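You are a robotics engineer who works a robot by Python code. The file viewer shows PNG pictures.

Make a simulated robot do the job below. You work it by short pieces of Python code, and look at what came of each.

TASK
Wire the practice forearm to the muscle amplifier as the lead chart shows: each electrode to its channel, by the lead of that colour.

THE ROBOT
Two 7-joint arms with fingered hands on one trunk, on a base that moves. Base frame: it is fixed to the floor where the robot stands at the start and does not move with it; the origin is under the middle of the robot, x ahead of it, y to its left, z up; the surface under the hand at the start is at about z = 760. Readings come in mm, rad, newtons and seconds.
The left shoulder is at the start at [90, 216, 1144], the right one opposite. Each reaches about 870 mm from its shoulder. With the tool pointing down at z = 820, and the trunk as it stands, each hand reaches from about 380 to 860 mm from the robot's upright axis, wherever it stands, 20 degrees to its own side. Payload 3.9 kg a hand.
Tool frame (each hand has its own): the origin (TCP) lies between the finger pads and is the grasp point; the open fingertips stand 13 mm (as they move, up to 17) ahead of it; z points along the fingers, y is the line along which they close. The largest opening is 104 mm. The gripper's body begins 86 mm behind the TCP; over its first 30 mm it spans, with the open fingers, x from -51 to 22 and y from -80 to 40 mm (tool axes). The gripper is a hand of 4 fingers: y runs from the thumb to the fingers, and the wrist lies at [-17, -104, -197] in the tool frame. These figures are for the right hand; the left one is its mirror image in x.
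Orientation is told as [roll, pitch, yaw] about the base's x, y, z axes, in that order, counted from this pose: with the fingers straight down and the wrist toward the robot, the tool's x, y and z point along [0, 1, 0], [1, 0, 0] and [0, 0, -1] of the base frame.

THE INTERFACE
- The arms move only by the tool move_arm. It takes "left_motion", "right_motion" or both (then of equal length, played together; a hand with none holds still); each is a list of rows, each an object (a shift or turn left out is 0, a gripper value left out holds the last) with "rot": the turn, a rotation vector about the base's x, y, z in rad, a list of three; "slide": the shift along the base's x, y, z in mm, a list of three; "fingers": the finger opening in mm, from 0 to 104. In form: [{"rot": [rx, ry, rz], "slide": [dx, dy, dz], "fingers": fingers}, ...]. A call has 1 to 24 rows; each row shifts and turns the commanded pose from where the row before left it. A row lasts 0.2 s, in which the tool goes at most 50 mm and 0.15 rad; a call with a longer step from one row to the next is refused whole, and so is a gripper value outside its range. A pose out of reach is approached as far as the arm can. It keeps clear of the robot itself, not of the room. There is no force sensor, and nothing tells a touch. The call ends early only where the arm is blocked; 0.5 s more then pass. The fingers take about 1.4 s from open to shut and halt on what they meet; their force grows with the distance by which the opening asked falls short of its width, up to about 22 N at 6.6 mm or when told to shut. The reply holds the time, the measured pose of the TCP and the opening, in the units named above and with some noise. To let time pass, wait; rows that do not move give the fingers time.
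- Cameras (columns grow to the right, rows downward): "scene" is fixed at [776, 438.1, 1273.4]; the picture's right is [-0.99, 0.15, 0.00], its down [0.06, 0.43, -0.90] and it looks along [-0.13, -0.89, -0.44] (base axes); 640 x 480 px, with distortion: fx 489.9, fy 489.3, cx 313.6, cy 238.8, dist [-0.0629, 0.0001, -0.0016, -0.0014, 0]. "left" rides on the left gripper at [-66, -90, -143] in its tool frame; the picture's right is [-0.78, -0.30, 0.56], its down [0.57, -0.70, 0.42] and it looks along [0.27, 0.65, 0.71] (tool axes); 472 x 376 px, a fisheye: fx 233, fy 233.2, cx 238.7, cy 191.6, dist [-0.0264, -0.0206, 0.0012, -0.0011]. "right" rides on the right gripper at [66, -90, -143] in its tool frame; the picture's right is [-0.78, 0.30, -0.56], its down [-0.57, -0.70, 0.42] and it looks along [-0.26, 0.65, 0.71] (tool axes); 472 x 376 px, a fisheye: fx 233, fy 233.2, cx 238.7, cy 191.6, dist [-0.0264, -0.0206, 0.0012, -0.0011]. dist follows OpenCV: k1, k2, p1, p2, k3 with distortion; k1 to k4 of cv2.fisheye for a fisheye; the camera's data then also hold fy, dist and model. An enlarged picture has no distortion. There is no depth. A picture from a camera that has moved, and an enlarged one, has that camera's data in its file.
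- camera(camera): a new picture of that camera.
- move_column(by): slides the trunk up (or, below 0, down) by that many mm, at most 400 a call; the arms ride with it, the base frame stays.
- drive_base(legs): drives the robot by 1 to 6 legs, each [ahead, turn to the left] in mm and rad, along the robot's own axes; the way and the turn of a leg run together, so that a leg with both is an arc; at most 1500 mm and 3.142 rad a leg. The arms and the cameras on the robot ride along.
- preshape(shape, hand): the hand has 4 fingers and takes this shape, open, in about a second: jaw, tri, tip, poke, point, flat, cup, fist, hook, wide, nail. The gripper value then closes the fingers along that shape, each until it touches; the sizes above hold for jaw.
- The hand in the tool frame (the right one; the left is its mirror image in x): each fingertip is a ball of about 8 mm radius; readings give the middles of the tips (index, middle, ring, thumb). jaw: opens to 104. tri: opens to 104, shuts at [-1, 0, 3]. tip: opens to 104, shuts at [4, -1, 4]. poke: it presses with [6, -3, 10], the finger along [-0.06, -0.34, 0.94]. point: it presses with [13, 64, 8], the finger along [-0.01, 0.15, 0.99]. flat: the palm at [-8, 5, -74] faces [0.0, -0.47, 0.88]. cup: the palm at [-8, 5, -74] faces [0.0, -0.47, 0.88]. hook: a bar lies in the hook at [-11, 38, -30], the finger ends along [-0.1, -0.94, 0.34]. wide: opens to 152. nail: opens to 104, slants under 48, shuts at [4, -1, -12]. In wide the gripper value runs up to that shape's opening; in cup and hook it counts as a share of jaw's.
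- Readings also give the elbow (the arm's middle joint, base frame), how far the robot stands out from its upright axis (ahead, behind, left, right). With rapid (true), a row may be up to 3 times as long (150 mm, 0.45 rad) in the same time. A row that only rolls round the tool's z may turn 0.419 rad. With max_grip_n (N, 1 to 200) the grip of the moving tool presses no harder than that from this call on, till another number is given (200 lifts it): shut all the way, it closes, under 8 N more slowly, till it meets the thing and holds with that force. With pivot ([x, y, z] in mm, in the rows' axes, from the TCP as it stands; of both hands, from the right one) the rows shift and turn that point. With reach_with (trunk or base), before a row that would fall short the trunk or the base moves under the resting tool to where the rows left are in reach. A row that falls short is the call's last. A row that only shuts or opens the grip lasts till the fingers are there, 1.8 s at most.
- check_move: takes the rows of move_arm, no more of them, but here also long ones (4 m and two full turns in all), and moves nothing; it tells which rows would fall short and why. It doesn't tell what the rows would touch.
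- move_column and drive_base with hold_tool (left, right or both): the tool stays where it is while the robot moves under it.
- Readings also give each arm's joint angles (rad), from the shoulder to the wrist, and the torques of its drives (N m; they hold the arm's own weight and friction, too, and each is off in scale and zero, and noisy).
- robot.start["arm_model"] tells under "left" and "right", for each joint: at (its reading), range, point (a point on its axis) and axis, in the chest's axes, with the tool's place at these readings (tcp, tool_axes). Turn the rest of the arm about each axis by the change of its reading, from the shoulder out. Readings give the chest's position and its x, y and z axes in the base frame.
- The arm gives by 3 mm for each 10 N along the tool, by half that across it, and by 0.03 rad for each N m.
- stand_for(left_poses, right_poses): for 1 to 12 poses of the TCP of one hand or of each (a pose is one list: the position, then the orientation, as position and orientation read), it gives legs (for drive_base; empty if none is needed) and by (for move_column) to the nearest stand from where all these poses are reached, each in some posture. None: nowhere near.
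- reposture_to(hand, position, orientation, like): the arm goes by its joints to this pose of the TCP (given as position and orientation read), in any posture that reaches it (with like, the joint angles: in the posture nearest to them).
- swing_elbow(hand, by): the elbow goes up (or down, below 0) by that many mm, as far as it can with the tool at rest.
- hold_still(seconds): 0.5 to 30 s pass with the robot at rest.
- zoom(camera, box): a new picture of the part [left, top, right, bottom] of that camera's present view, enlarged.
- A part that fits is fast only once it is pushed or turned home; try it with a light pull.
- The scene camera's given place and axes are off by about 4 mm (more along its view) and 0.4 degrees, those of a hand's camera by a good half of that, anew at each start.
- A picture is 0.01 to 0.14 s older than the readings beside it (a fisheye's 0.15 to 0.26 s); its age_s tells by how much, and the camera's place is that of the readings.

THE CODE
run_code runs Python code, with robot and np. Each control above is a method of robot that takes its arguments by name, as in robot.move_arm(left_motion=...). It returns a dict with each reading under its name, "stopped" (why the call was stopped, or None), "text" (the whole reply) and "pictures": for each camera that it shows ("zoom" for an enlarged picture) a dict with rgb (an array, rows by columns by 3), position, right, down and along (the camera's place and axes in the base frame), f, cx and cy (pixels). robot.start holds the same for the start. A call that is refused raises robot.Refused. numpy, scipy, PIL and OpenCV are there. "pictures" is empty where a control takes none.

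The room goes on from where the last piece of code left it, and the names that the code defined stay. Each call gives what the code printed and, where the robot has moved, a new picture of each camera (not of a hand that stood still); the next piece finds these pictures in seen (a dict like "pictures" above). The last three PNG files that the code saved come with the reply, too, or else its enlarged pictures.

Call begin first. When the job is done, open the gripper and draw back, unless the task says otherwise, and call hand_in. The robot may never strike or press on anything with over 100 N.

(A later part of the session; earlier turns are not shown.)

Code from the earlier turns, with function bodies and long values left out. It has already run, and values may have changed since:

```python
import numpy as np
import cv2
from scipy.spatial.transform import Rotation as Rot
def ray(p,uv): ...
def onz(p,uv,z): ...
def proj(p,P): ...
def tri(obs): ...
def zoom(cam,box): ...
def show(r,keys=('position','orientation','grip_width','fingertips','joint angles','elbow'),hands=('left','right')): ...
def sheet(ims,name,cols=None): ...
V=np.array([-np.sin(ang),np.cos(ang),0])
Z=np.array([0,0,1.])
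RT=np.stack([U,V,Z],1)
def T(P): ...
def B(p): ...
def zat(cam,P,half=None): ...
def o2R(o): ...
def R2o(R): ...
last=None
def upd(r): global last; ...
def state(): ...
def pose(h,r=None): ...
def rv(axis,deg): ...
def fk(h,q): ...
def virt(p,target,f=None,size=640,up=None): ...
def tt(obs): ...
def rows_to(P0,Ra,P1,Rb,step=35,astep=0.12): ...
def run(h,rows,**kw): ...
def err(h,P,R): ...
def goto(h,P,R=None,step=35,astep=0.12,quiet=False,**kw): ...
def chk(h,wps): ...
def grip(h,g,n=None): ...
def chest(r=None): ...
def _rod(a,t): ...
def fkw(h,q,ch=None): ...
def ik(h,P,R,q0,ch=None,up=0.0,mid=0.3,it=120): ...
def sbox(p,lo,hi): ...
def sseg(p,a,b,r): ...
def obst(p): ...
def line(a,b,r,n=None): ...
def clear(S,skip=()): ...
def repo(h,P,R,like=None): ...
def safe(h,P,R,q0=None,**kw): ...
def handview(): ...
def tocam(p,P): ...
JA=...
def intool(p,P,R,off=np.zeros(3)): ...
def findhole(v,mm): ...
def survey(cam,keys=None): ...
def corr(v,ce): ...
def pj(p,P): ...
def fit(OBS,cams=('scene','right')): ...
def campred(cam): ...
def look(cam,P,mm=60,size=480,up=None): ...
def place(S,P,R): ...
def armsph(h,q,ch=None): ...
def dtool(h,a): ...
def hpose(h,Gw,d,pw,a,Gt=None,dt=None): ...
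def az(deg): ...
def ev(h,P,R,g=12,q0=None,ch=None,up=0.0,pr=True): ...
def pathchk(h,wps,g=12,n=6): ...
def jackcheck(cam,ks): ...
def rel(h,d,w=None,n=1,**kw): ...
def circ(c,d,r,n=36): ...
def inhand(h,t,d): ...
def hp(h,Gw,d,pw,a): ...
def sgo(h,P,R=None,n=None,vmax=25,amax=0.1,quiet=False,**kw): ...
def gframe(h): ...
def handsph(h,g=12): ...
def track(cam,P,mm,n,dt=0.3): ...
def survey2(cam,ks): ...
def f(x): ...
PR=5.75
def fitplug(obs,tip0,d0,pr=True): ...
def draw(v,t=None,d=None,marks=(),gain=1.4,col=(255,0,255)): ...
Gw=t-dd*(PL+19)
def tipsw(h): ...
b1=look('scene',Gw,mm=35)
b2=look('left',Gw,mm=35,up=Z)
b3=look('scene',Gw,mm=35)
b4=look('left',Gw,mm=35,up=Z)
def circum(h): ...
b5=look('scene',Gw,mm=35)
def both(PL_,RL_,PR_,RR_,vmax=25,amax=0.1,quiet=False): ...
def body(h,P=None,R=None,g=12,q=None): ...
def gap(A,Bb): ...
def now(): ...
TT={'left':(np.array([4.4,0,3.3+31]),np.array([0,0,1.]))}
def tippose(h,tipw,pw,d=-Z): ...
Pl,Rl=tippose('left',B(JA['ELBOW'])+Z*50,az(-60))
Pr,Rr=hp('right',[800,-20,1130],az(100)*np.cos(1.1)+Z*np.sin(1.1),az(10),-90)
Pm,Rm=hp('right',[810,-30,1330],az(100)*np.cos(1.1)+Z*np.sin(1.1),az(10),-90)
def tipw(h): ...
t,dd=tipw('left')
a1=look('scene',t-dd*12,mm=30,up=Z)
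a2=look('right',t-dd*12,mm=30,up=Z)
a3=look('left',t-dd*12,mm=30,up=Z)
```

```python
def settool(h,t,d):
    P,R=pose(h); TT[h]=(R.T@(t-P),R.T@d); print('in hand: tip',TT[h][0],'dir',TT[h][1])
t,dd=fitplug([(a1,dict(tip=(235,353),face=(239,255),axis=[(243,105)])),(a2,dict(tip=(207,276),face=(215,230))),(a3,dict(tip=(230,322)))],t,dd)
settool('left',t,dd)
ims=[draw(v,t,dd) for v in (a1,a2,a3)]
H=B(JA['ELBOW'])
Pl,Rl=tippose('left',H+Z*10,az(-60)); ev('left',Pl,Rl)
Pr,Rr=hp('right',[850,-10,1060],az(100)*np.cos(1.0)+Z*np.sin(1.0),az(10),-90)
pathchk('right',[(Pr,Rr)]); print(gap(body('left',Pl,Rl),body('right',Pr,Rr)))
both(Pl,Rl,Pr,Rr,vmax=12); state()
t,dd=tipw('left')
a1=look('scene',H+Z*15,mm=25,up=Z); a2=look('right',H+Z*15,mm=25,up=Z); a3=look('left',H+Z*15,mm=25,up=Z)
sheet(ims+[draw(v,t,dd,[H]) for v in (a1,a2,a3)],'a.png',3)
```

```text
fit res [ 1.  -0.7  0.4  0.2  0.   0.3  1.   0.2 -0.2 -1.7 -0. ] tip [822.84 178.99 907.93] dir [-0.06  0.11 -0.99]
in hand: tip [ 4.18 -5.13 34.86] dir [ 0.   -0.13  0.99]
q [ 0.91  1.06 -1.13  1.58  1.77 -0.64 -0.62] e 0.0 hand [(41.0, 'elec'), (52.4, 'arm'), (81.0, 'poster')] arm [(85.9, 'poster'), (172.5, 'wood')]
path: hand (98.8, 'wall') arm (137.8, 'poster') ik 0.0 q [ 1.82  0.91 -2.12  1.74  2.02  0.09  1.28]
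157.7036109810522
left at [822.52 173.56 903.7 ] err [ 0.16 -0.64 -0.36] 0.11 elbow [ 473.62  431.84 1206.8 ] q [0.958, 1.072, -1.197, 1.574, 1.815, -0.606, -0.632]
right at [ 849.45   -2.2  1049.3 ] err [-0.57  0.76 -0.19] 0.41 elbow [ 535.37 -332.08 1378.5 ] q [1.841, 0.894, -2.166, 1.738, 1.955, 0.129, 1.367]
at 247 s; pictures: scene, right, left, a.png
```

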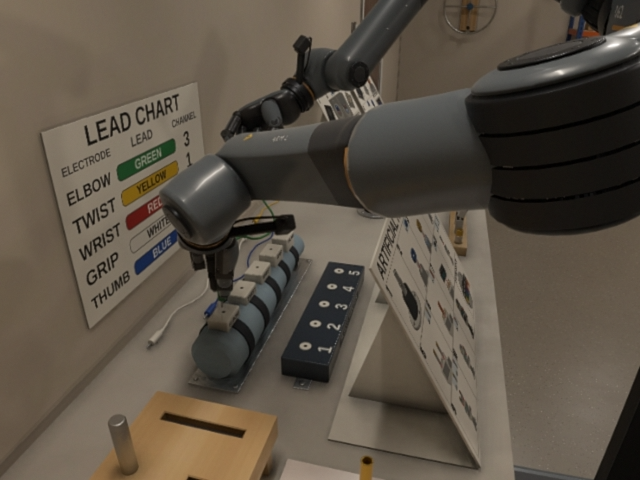

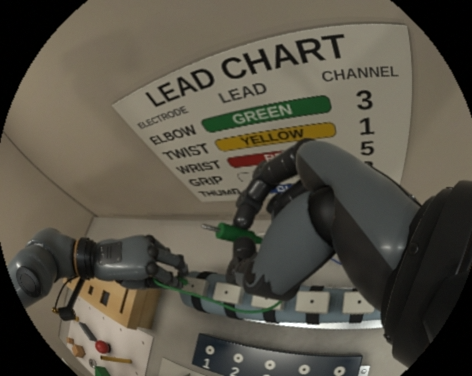

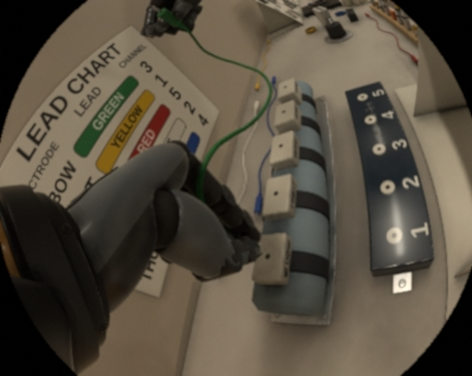

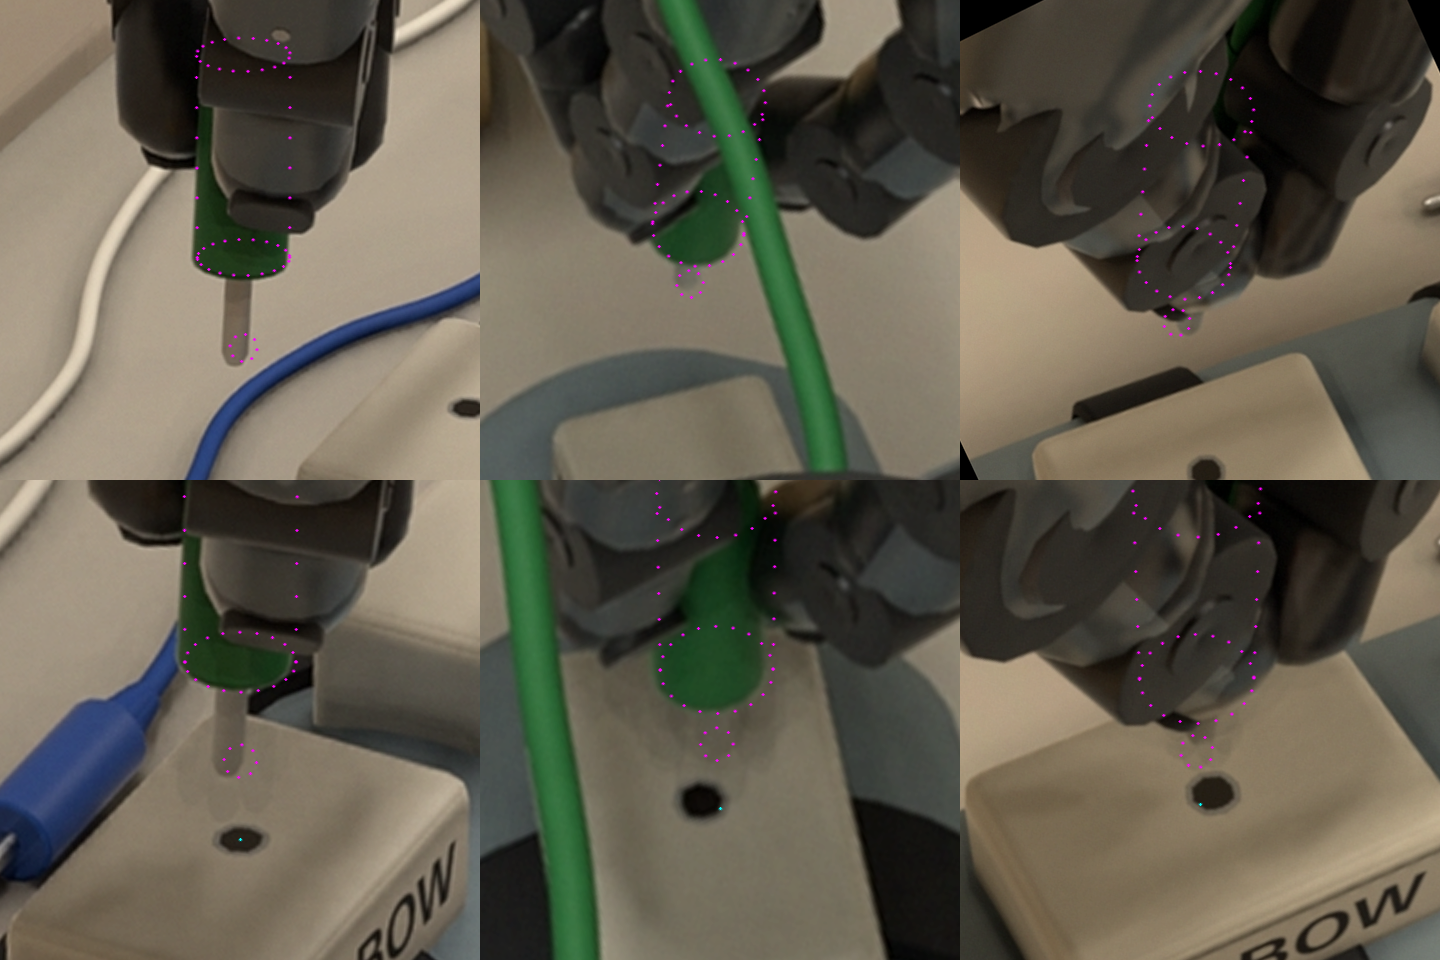

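```python
def enh(im,c=None,r=90,k=3.0):
    im=cv2.GaussianBlur(im,(0,0),1.0).astype(float); c=c or (im.shape[1]//2,im.shape[0]//2+20)
    med=np.median(im[c[1]-r:c[1]+r,c[0]-r:c[0]+r].reshape(-1,3),0)
    x=(im-med)/med.mean()*k
    return np.clip(128+127*np.tanh(x*1.5),0,255).astype(np.uint8)
def rereg(v,P,uv):
    """turn the view a little so that the known point P falls on the pixel uv where it is seen"""
    d1=ray(v,uv)[1]; d2=(P-v['position'])/np.linalg.norm(P-v['position']); dR=Rot.from_rotvec(np.cross(d1,d2)).as_matrix(); q=dict(v)
    for k in ('right','down','along'): q[k]=dR@v[k]
    return q
sheet([enh(v['rgb'],(240,290),50) for v in (a1,a2,a3)],'a.png',3)
```

```text
at 247 s; pictures: a.png
```

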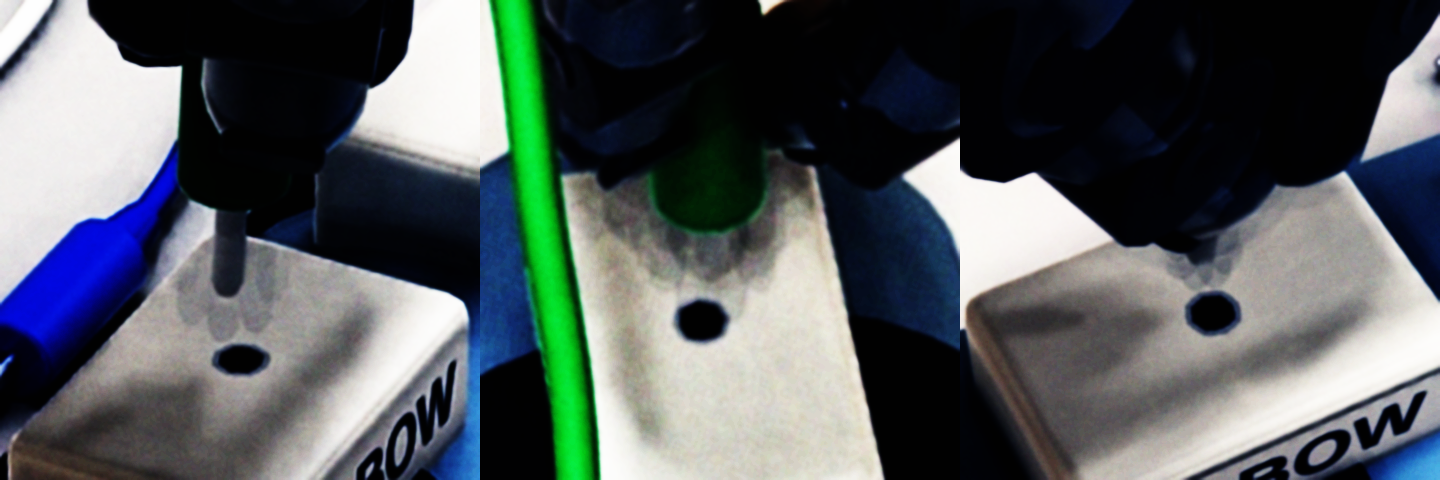

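```python
v1=rereg(a1,H,(241,359)); v2=rereg(a2,H,(222,320)); v3=rereg(a3,H,(253,313))
t,dd=fitplug([(v1,dict(tip=(228,283),face=(235,181),axis=[(236,65)])),(v2,dict(tip=(224,253),face=(229,186))),(v3,dict(tip=(253,265)))],t,dd)
print('tip-hole',T(t-H)); settool('left',t,dd)
def nudge(h,d,w=None,n=3,piv=None):
    kw={} if piv is None else {'pivot':(np.array(piv)-pose(h)[0]).tolist()}
    P0=pose(h)[0]; rel(h,d,w,n=n,**kw); state(); print('moved',T(pose(h)[0]-P0),'asked',T(d))
w=np.cross(dd,-Z)
nudge('left',H+Z*4.5-t,w,piv=t)
t,dd=tipw('left'); print('model tip-hole',T(t-H),T(dd))
def three(H,cams=('scene','right','left'),mm=20,h=None):
    vs=[look(c,H+Z*8,mm=mm,up=Z) for c in cams]
    t,dd=tipw(h) if h else (None,None)
    sheet([draw(v,t,dd,[H]) for v in vs]+[enh(v['rgb'],(240,300),60,2.2) for v in vs],'a.png',len(vs)); return vs
vs=three(H,h='left')
```

```text
fit res [ 0.7  0.1  0.  -0.   0.  -0.   0.3 -0.1  0.1 -0.9 -0.5] tip [826.12 176.36 867.95] dir [-0.03  0.06 -1.  ]
tip-hole [0.29 0.81 9.85]
in hand: tip [ 4.79 -5.1  35.38] dir [ 0.01 -0.19  0.98]
moved [-0.93  1.12 -6.1 ] asked [-0.29 -0.81 -5.35]
model tip-hole [ 0.3  -0.28  3.75] [-0. -0. -1.]
at 248 s; pictures: scene, left, a.png
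```

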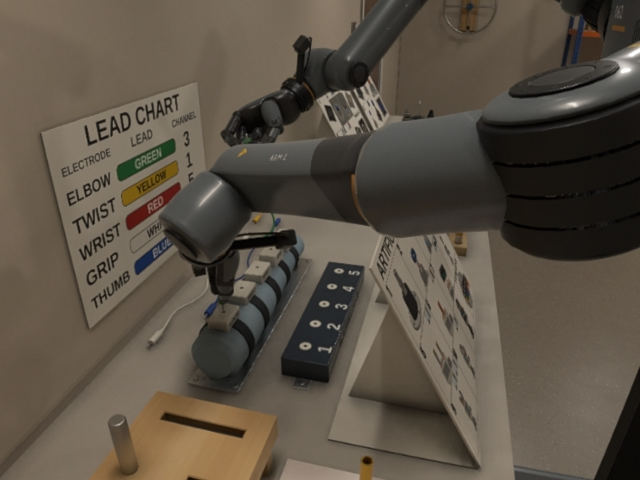

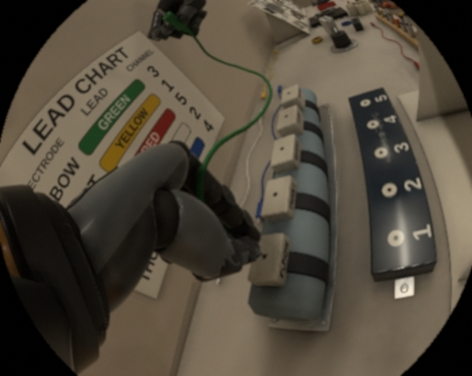

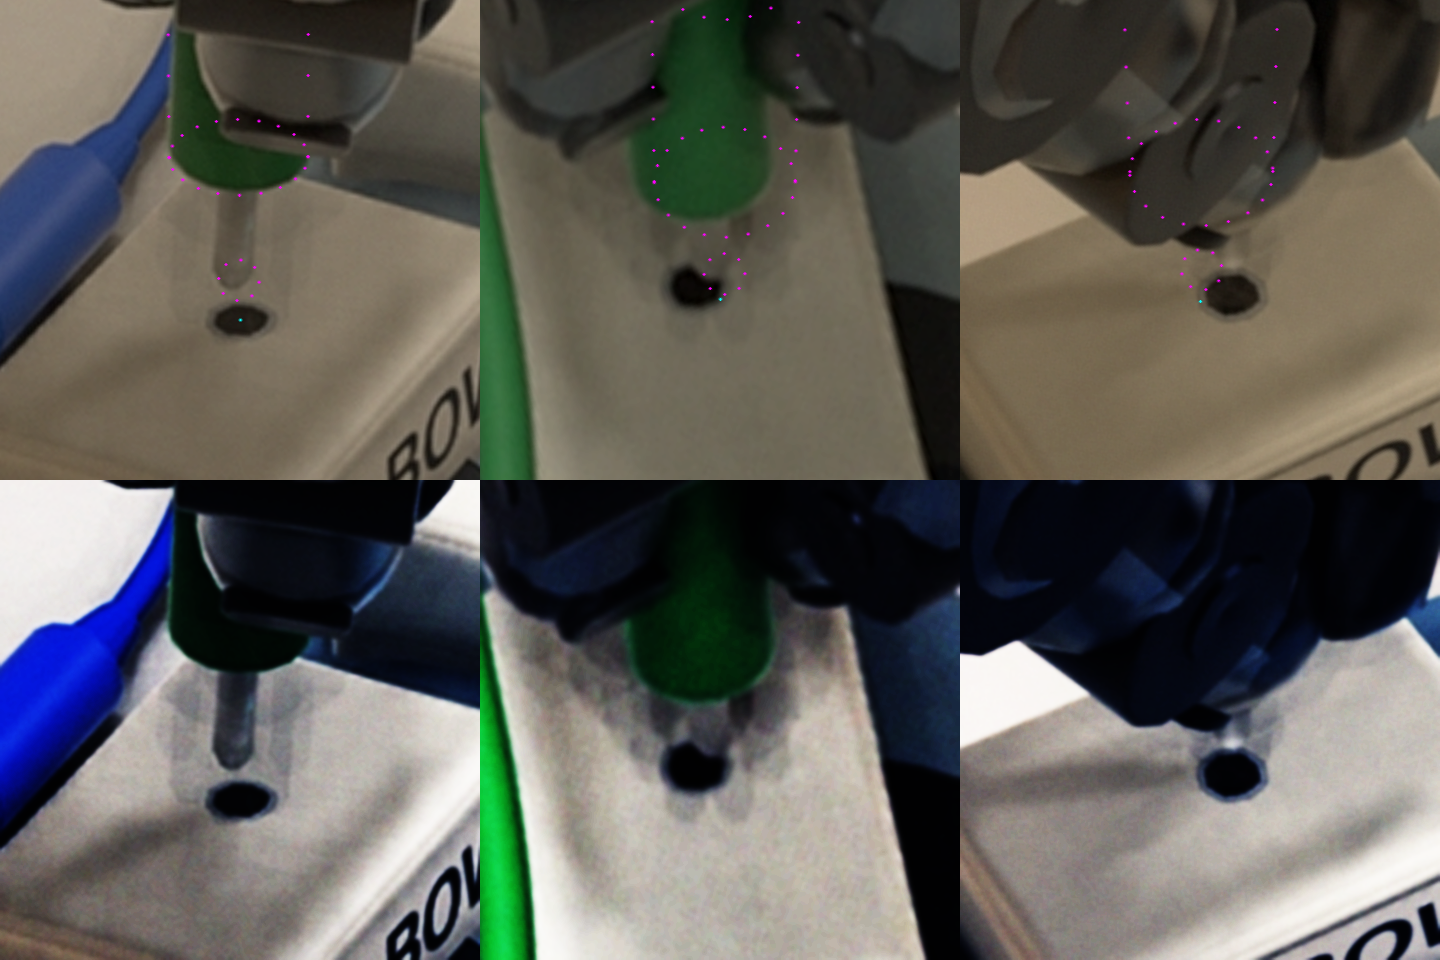

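```python
def align(h,H,vs,holes,labs):
    t,dd=tipw(h)
    t,dd=fitplug([(rereg(v,H,ho),l) for v,ho,l in zip(vs,holes,labs) if l],t,dd)
    print('tip-hole',T(t-H),'tilt',T(dd)[:2]*57.3); settool(h,t,dd); return t,dd
t,dd=align('left',H,vs,[(241,320),(216,287),(272,294)],[dict(tip=(233,270),face=(238,152),axis=[(241,20)]),dict(tip=(230,257),face=(221,165)),dict(tip=(274,252))])
e=H-t; e[2]=0
nudge('left',e,n=2)
tq0=np.array(last['left_joint torques'])
nudge('left',[0,0,-(t-H)[2]-3],n=6); print(np.array(last['left_joint torques'])-tq0,last['left_fingertips'])
vs=three(H,h='left')
```

```text
fit res [ 0.1  0.  -0.  -0.  -0.  -0.1  0.2  0.  -0.1 -0.2 -0.1] tip [826.82 175.01 862.47] dir [ 0.05 -0.03 -1.  ]
tip-hole [ 0.99 -0.55  4.37] tilt [ 2.62 -1.83]
in hand: tip [ 5.25 -4.41 34.88] dir [ 0.03 -0.14  0.99]
moved [-0.12  0.27 -0.3 ] asked [-0.99  0.55  0.  ]
moved [-0.19  0.68 -5.5 ] asked [ 0.    0.   -7.37]
[-1.29 -0.05 -1.17  0.61  0.08 -0.23  0.02] [[-6.6, -1.4, 2.9], [10.8, 9.0, 5.4], [30.2, -4.2, -65.4], [-1.0, -9.3, 2.3]]
at 251 s; pictures: scene, left, a.png
```

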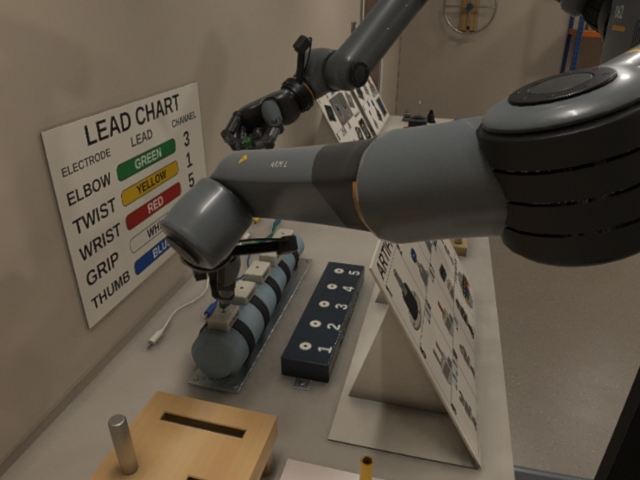

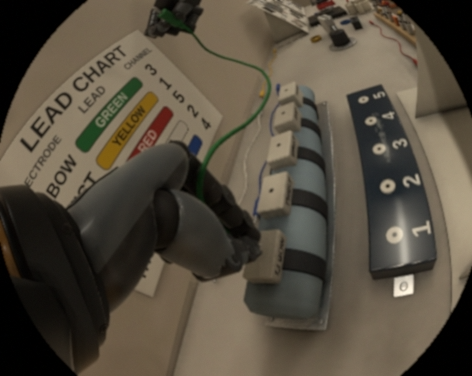

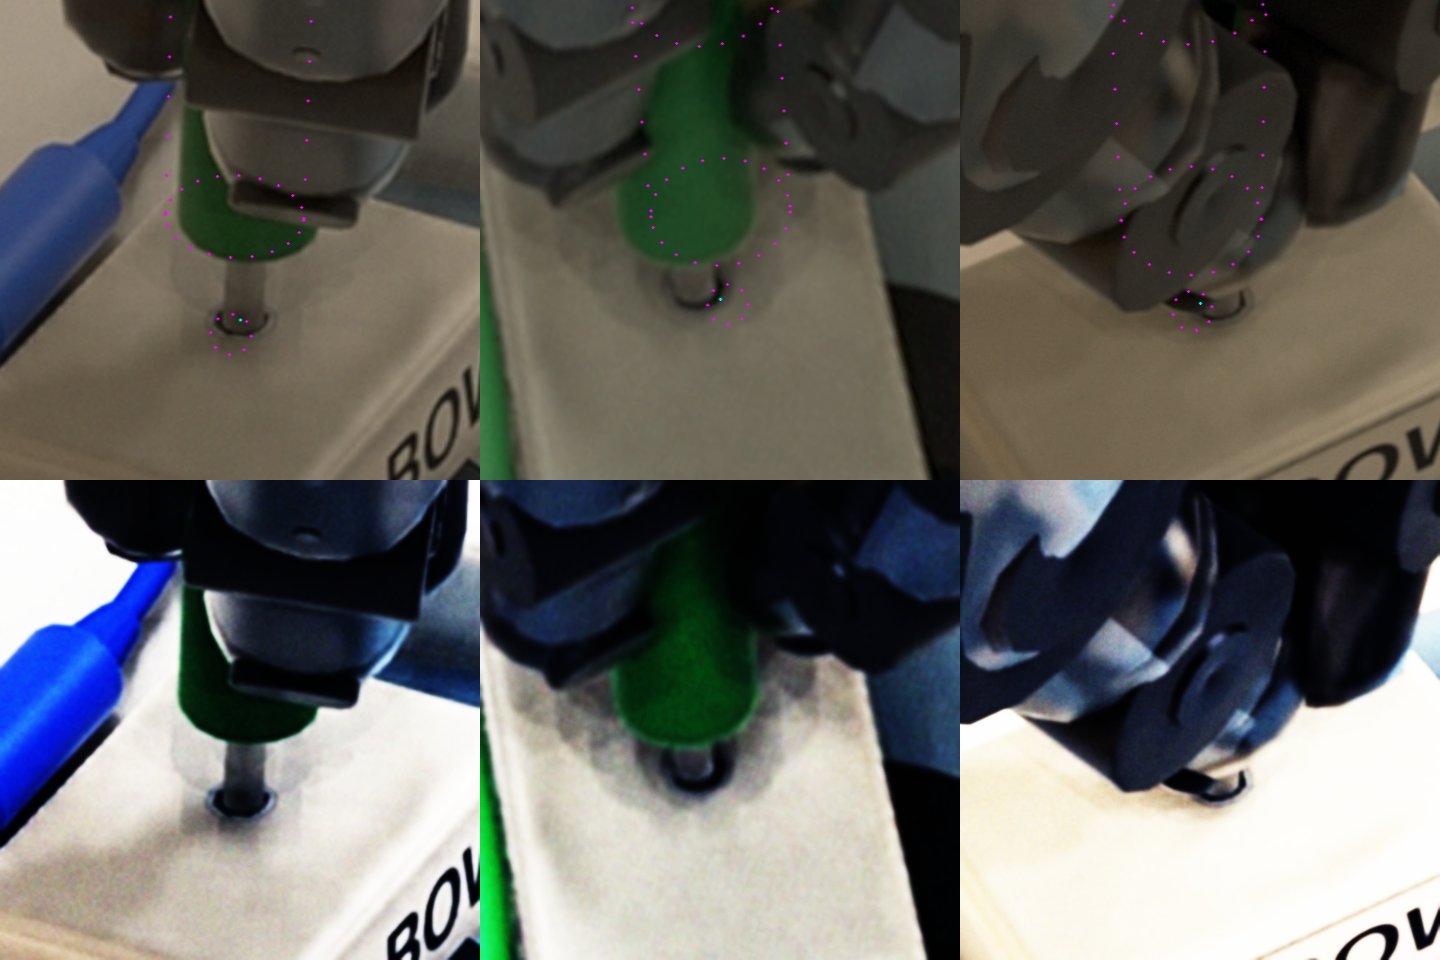

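```python
def wrench(h,tq0):
    q=last[h+'_joint angles']; p,Rr,pts,axs=fkw(h,q); J=np.cross(axs,p-pts)/1000
    return T(np.linalg.lstsq(J,-(np.array(last[h+'_joint torques'])-tq0),rcond=None)[0])
ims=[]
for dz in (5,5):
    nudge('left',[0,0,-dz],n=5); print(wrench('left',tq0),last['left_fingertips'])
    t,dd=tipw('left'); print('model tip',T(t-H))
    ims+=[draw(look(c,H+Z*8,mm=20,up=Z),t,dd,[H]) for c in ('scene','right')]
sheet(ims,'a.png',2)
```

```text
moved [-1.56  0.08 -4.5 ] asked [ 0.  0. -5.]
[1.78 0.76 3.79] [[-6.6, -1.4, 2.9], [10.5, 9.5, 5.3], [30.2, -4.2, -65.4], [-0.4, -7.1, 2.3]]
model tip [-0.83  0.52 -5.92]
moved [ 1.91 -0.36 -1.4 ] asked [ 0.  0. -5.]
[-0.27  1.55  9.31] [[-6.6, -1.4, 2.9], [10.5, 9.5, 5.3], [30.2, -4.2, -65.4], [-0.4, -7.1, 2.3]]
model tip [ 1.13  0.15 -7.31]
at 255 s; pictures: scene, left, a.png
```

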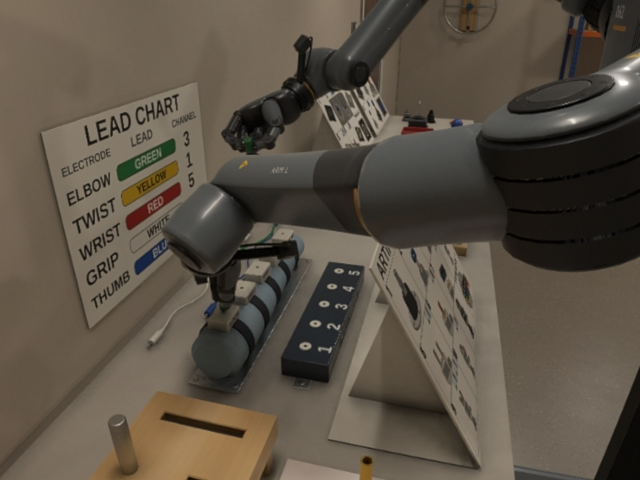

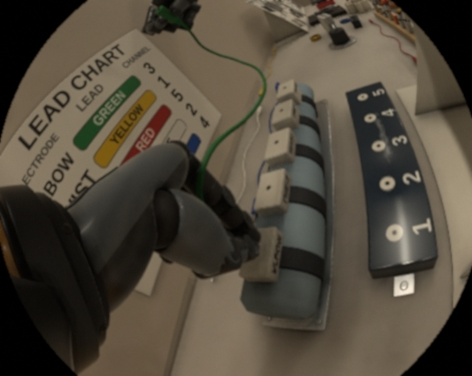

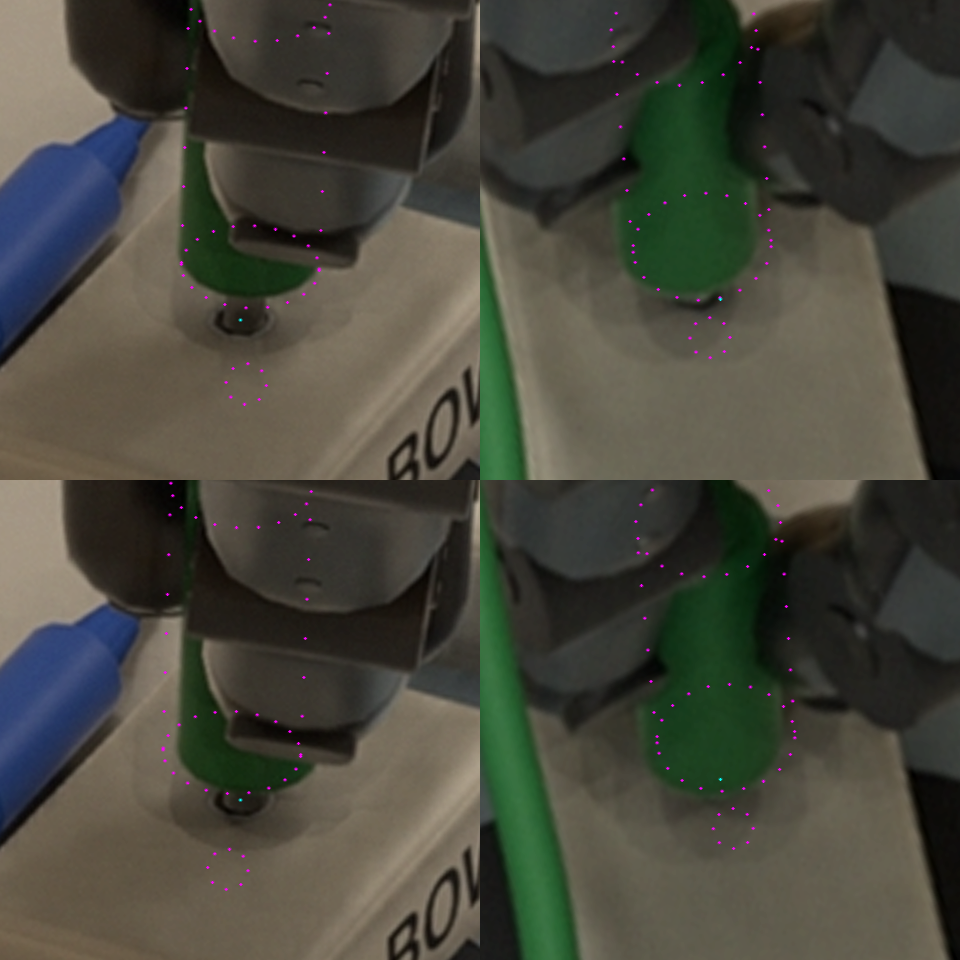

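```python
ims=[]
for dz in (3,3):
    nudge('left',[0,0,-dz],n=3); print(wrench('left',tq0),last['left_fingertips'])
    t,dd=tipw('left'); print('model tip',T(t-H))
    ims+=[draw(look(c,H+Z*8,mm=20,up=Z),None,None,circ(H,Z,PR,20)) for c in ('scene','right')]
sheet(ims,'a.png',2)
```

```text
moved [-0.44  1.01 -3.2 ] asked [ 0.  0. -3.]
[ 2.15 -0.45  6.8 ] [[-6.6, -1.4, 2.9], [10.5, 9.5, 5.3], [30.2, -4.2, -65.4], [-0.4, -7.1, 2.3]]
model tip [  0.63   1.12 -10.52]
moved [-0.55 -1.23 -1.8 ] asked [ 0.  0. -3.]
[ 0.75  0.79 10.78] [[-6.6, -1.4, 2.9], [10.5, 9.5, 5.3], [30.2, -4.2, -65.4], [-0.4, -7.1, 2.3]]
model tip [  0.13  -0.07 -12.31]
at 258 s; pictures: scene, left, a.png
```

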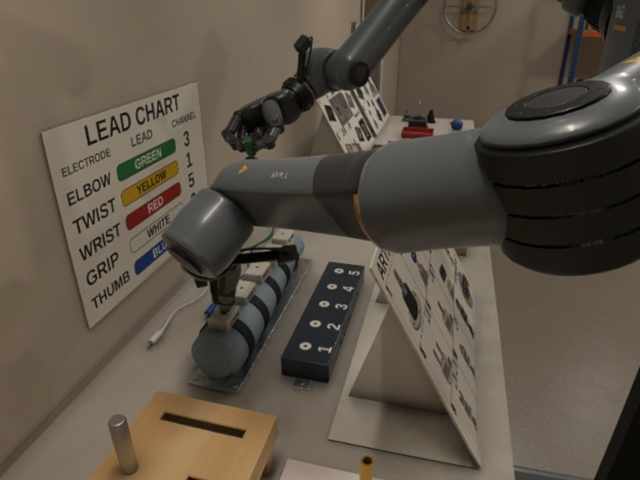

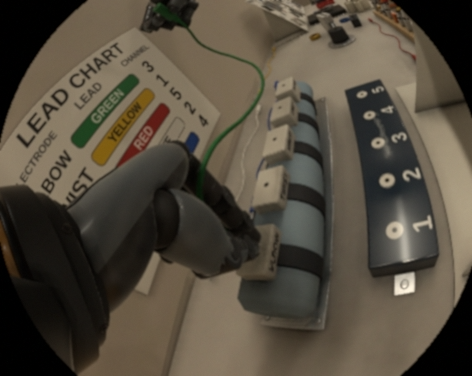

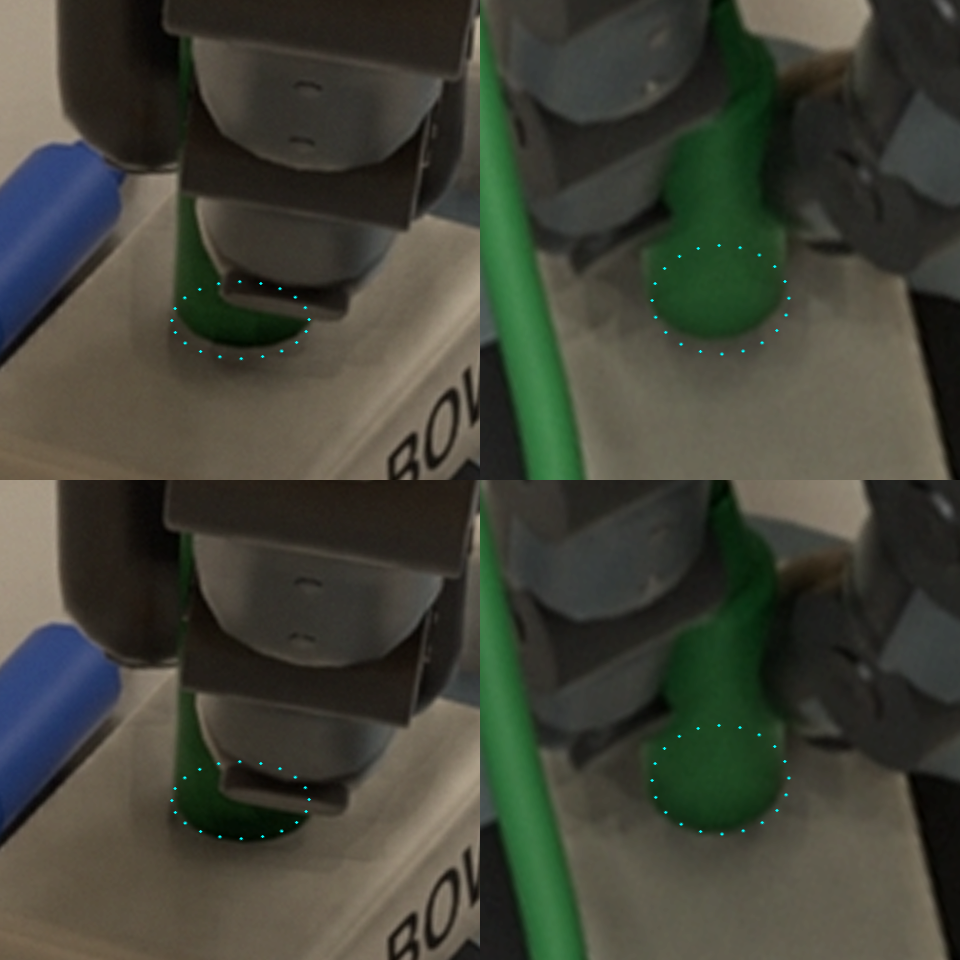

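```python
nudge('left',[0,0,-2],n=2); print(wrench('left',tq0),T(tipw('left')[0]-H))
nudge('left',[0,0,7],n=4); print(wrench('left',tq0),T(tipw('left')[0]-H))
def flush(H,cams=('scene','right'),mm=22):
    return [draw(look(c,H+Z*10,mm=mm,up=Z),None,None,circ(H,Z,PR,20)) for c in cams]
ims=flush(H)
grip('left',30,200)
P,R=pose('left'); xi=R@np.array([-1.,0,0]); xi[2]=0
sgo('left',P+Z*45-xi*10,vmax=10); sgo('left',P+Z*110-xi*60,vmax=20); state()
ims+=flush(H); sheet(ims,'a.png',2)
```

```text
moved [ 0.21 -0.23 -0.2 ] asked [ 0.  0. -2.]
[ 0.32  0.9  12.64] [  0.46  -0.43 -12.5 ]
moved [-0.2   0.46  0.4 ] asked [0. 0. 7.]
[0.01 0.58 2.69] [  0.01   0.12 -12.13]
left grip 30.4 [[-9.4, 22.9, 3.4], [10.2, 23.3, 4.0], [30.5, -6.8, -53.8], [-1.0, -24.4, 2.8]]
left at [828.4  179.32 925.1 ] err [0.75 1.14 0.7 ] 0.0 elbow [ 464.91  439.69 1208.8 ] q [0.92, 1.094, -1.11, 1.562, 1.915, -0.63, -0.735]
left at [874.92 205.93 990.  ] err [-2.37 -0.64  0.8 ] 0.0 elbow [ 488.87  425.99 1232.6 ] q [1.035, 1.063, -1.037, 1.379, 2.011, -0.822, -0.803]
at 266 s; pictures: scene, left, a.png
```

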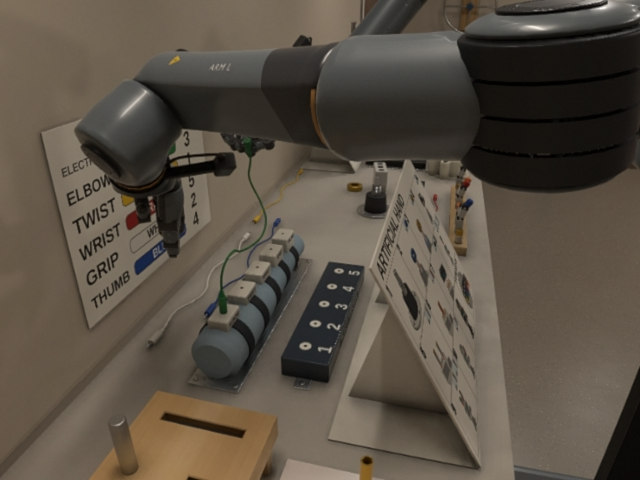

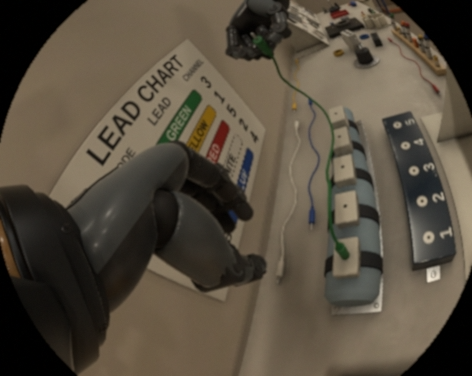

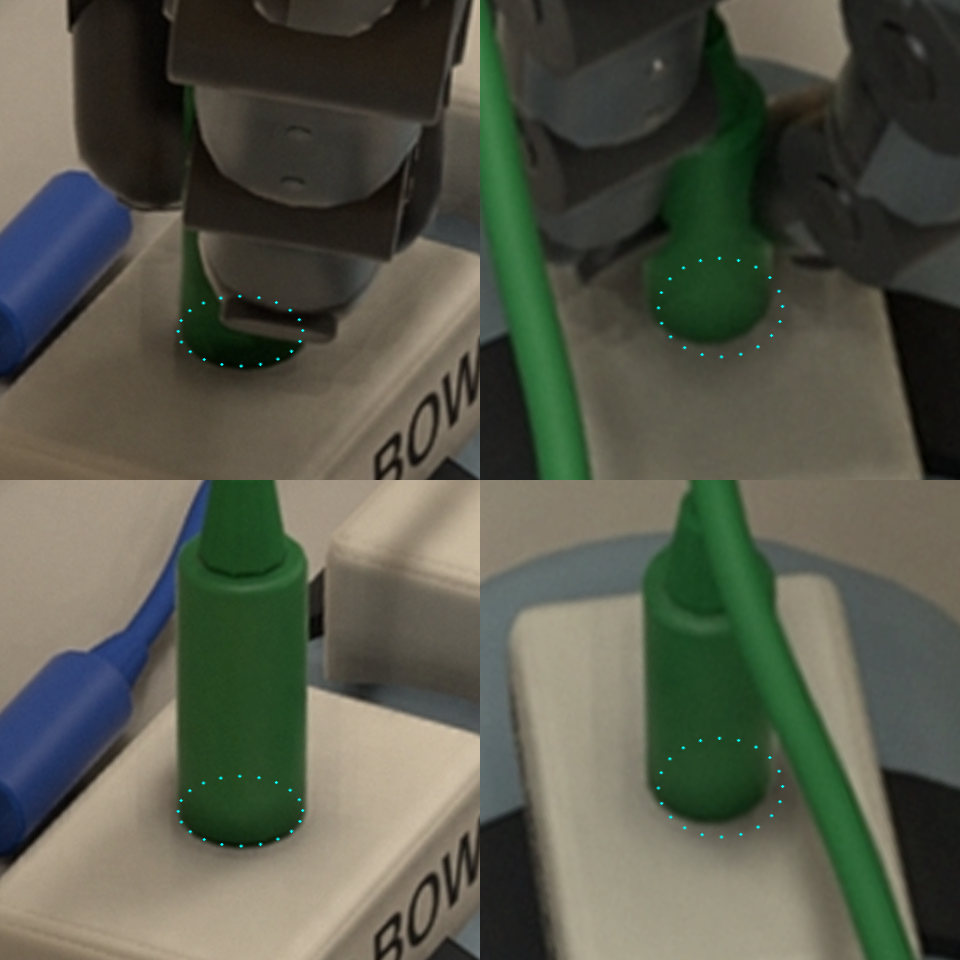

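```python
def colmask(im,c):
    hsv=cv2.cvtColor(cv2.GaussianBlur(im,(0,0),0.8),cv2.COLOR_RGB2HSV).astype(int); h,s,v=hsv[...,0],hsv[...,1],hsv[...,2]
    if c=='green': return (h>45)&(h<85)&(s>90)&(v>25)
    if c=='blue': return (h>100)&(h<125)&(s>120)&(v>35)
    if c=='red': return ((h<7)|(h>172))&(s>130)&(v>35)
    if c=='yellow': return (h>15)&(h<30)&(s>165)&(v>50)
    g=v.astype(np.float32); return (g-cv2.medianBlur(v.astype(np.uint8),41)>10)&(s<75)
def cable3d(v1,v2,c,box,step=1.5):
    """points of the box (bench axes) whose images lie on that colour in both views"""
    g=np.stack(np.meshgrid(*[np.arange(a,b,step) for a,b in box],indexing='ij'),-1).reshape(-1,3); W=g@RT.T; ok=np.ones(len(g),bool)
    for v in (v1,v2):
        m=colmask(v['rgb'],c); d=W-v['position']; z=d@v['along']; x=np.round(v['cx']+v['f']*(d@v['right'])/z).astype(int); y=np.round(v['cy']+v['f']*(d@v['down'])/z).astype(int)
        ins=(x>=0)&(y>=0)&(x<m.shape[1])&(y<m.shape[0])&(z>0); o=np.zeros(len(g),bool); o[ins]=m[y[ins],x[ins]]; ok&=o
    return g[ok]
def tilt(azd,el): return az(azd)*np.cos(np.radians(el))+Z*np.sin(np.radians(el))
A=H+Z*37
Pr,Rr=hp('right',[805,30,1222],tilt(100,70),az(10),-90)
print(np.linalg.norm(B([805,30,1222])-18*tilt(100,70)-A))
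Pl,Rl=hp('left',[815,200,1110],tilt(-80,70),az(-10),-90)
pathchk('right',[(Pr,Rr)]); pathchk('left',[(Pl,Rl)],60); print(gap(body('left',Pl,Rl),body('right',Pr,Rr)))
chk('left',[(Pl,Rl)])
```

```text
345.6469135945516
path: hand (105.0, 'wall') arm (146.9, 'poster') ik 0.0 q [ 2.04  1.12 -2.    1.98  2.06  0.02  1.49]
path: hand (81.8, 'wall') arm (157.7, 'wall') ik 0.0 q [ 0.72  1.33 -0.71  1.62  2.52 -0.73  0.27]
177.4543088138449
every row is in reach
left fingertips at the last pose, as now bent (base frame): [[843.0, -159.0, 1118.0], [844.0, -153.0, 1099.0], [851.0, -85.0, 1103.0], [804.0, -131.0, 1115.0]]
at 266 s; pictures: scene
```

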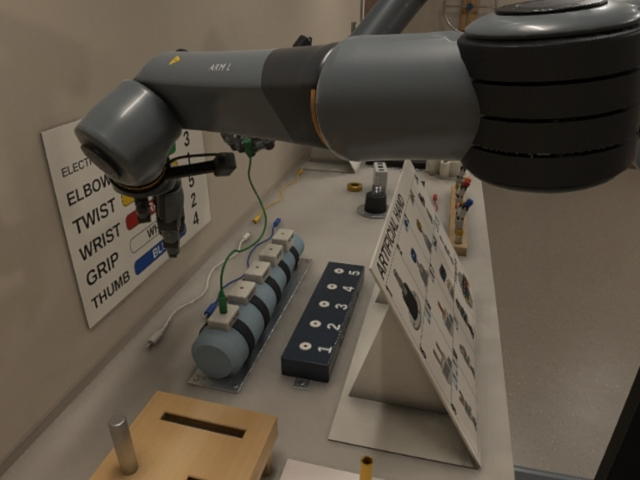

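```python
both(Pl,Rl,Pr,Rr); grip('left',60); state(); now()
C=B([818,105,1070])
a1=look('scene',C,mm=170,up=Z); a2=look('left',C,mm=110,up=Z); a3=look('right',C,mm=130,up=Z)
sheet([a1,a2,a3],'a.png',3)
for pair in ((a1,a2),(a2,a3)):
    g=cable3d(*pair,'green',[(760,880),(0,200),(900,1200)],2)
    print([ (z0,g[abs(g[:,2]-z0)<4].mean(0).round(0)[:2].tolist(),np.ptp(g[abs(g[:,2]-z0)<4],axis=0)[:2].tolist()) for z0 in range(920,1200,30) if (abs(g[:,2]-z0)<4).any()])
```

```text
left at [ 813.42  204.63 1114.2 ] err [ 0.79 -1.29 -1.68] 0.37 elbow [ 403.62  482.09 1230.4 ] q [0.7, 1.321, -0.672, 1.625, 2.487, -0.733, 0.293]
right at [ 801.24   41.26 1213.2 ] err [ 2.25 -0.54  0.08] 0.52 elbow [ 483.85 -364.71 1437.  ] q [2.068, 1.11, -2.028, 1.981, 2.07, 0.026, 1.492]
left grip 59.6 [[-9.3, 36.6, 4.5], [10.9, 37.3, 3.5], [30.5, -6.8, -53.8], [0.1, -37.9, 2.9]]
left hand [(137.2, 'wall'), (183.5, 'poster')] arm [(202.5, 'poster'), (230.6, 'wall')]
right hand [(145.7, 'wall'), (237.5, 'poster')] arm [(230.8, 'poster'), (290.9, 'wall')]
between 177
[(1010, [834.0, 106.0], [4, 20]), (1040, [819.0, 82.0], [2, 12]), (1070, [807.0, 61.0], [2, 16]), (1100, [807.0, 44.0], [8, 24])]
[]
at 273 s; pictures: scene, right, left, a.png
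```

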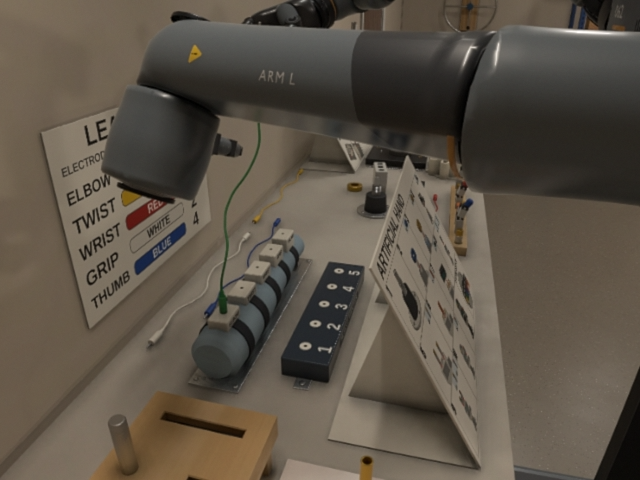

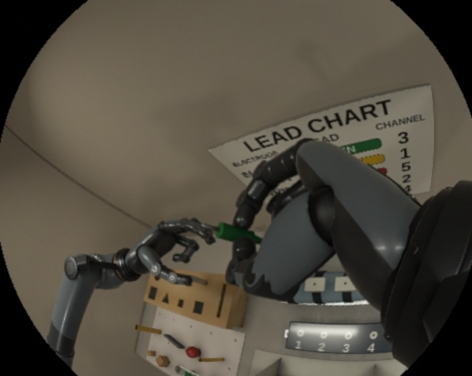

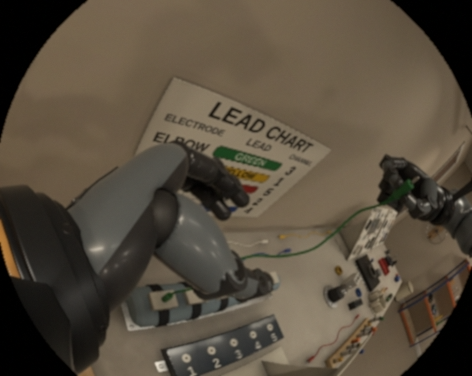

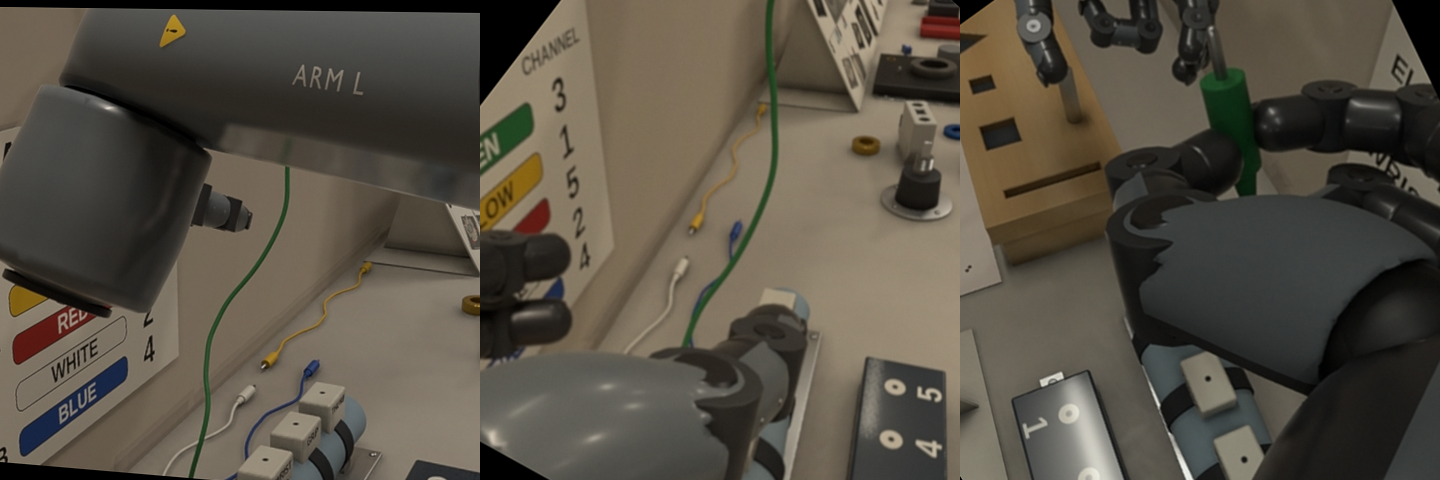

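```python
C=B([807,59,1073]); dcab=tilt(-95,62)
Pl,Rl=hpose('left',C,dcab,az(-10),-90); Pl=Pl+Rl[:,2]*14
pathchk('left',[(Pl,Rl)],60); print(gap(body('left',Pl,Rl,60),body('right')))
sgo('left',Pl-Rl[:,2]*50,Rl); sgo('left',Pl,Rl,vmax=12); state()
a1=look('left',C,mm=60,up=Z)
grip('left',0,6)
a2=look('left',C,mm=60,up=Z); a3=look('right',C,mm=80,up=Z)
sheet([a1,a2,a3],'a.png',3)
```

```text
path: hand (130.8, 'poster') arm (118.6, 'poster') ik 0.0 q [ 0.93  1.17 -1.06  1.89  1.81 -0.32  0.82]
99.34046569453707
left at [ 812.31   93.78 1091.2 ] err [-0.73 -0.47  1.54] 0.44 elbow [ 441.69  462.14 1242.4 ] q [0.906, 1.241, -0.965, 1.833, 2.108, -0.426, 0.555]
left at [ 802.25   48.15 1069.9 ] err [ 1.66  1.64 -0.56] 0.33 elbow [ 459.92  450.28 1245.1 ] q [1.021, 1.197, -1.18, 1.894, 1.888, -0.255, 0.789]
left grip 0.0 [[-7.5, 2.3, 3.7], [10.7, 1.8, 4.8], [30.5, -6.8, -53.8], [-0.1, -8.1, 4.1]]
at 280 s; pictures: scene, left, a.png
```

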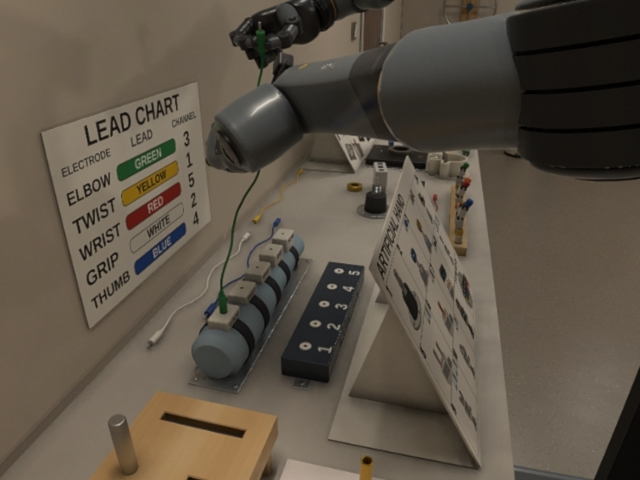

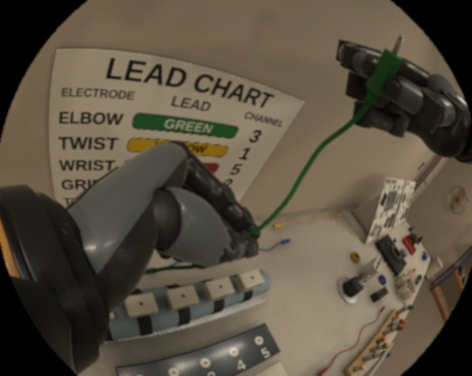

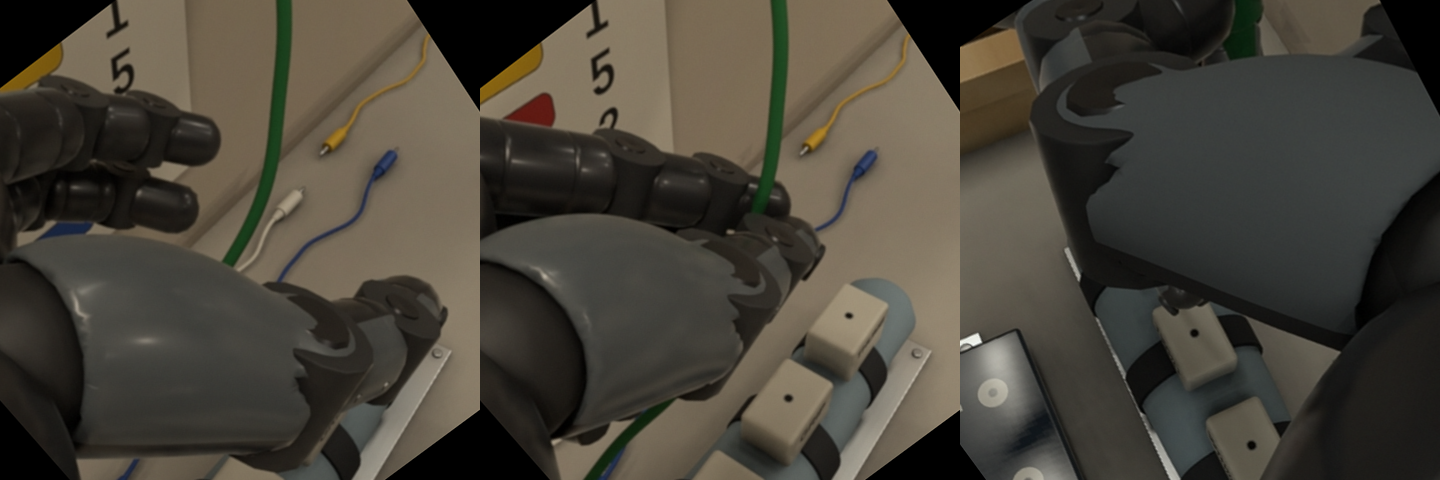

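```python
RING=B([800,85,1088])
Pl,Rl=hpose('left',RING,tilt(-100,50),az(-10),-90)
Pr1,Rr1=hp('right',[800,-20,1140],tilt(100,70),az(10),-90); Pr2,Rr2=hp('right',[800,15,1030],tilt(100,70),az(10),-90)
pathchk('left',[(Pl,Rl)]); pathchk('right',[(Pr1,Rr1),(Pr2,Rr2)]); print([round(gap(body('left',Pl,Rl),body('right',P,R))) for P,R in ((Pr1,Rr1),(Pr2,Rr2))])
both(Pl,Rl,Pr1,Rr1,vmax=15); sgo('right',Pr2,Rr2,vmax=15); now()
a1=look('scene',B([800,60,1000]),mm=130,up=Z)
grip('right',35,200)
sgo('right',Pr2-V*70,vmax=15); upd(robot.hold_still(seconds=3))
a2=look('scene',B([800,60,1000]),mm=130,up=Z); a3=look('right',B([800,60,1000]),mm=130,up=Z)
sheet([a1,a2,a3],'a.png',3)
```

```text
path: hand (136.6, 'poster') arm (131.9, 'poster') ik 0.0 q [ 1.09  1.32 -1.19  1.97  1.72 -0.38  0.87]
path: hand (90.2, 'poster') arm (73.4, 'poster') ik 0.0 q [ 1.59  0.95 -1.98  1.83  2.06  0.25  1.17]
[88, 71]
left at [ 798.58   86.75 1092.1 ] err [ 0.31  0.62 -0.74] 0.15 elbow [ 443.71  463.03 1290.2 ] q [1.173, 1.339, -1.279, 1.974, 1.785, -0.337, 0.841]
right at [ 799.37   -9.07 1132.3 ] err [-0.87 -0.22 -1.02] 0.15 elbow [ 486.7  -411.86 1372.9 ] q [1.731, 1.218, -1.911, 2.009, 1.806, 0.061, 1.484]
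right at [ 799.16   26.14 1022.3 ] err [-0.66 -0.42 -1.02] 0.11 elbow [ 539.44 -351.48 1339.7 ] q [1.669, 0.922, -2.065, 1.845, 2.047, 0.307, 1.244]
left hand [(153.9, 'wall'), (164.3, 'poster')] arm [(160.7, 'poster'), (266.5, 'gusset')]
right hand [(91.7, 'poster'), (120.6, 'elec')] arm [(69.4, 'poster'), (181.8, 'gusset')]
between 70
right grip 34.0 [[9.1, 24.4, -11.5], [-11.3, -3.5, -45.8], [-29.7, -7.5, -54.5], [1.4, -25.9, -12.9]]
right at [ 796.92  -44.45 1022.1 ] err [ 1.57  0.17 -0.82] 0.26 elbow [ 507.67 -402.41 1324.  ] q [1.564, 1.114, -2.073, 1.874, 1.524, 0.316, 1.6]
at 293 s; pictures: scene, right, left, a.png
```

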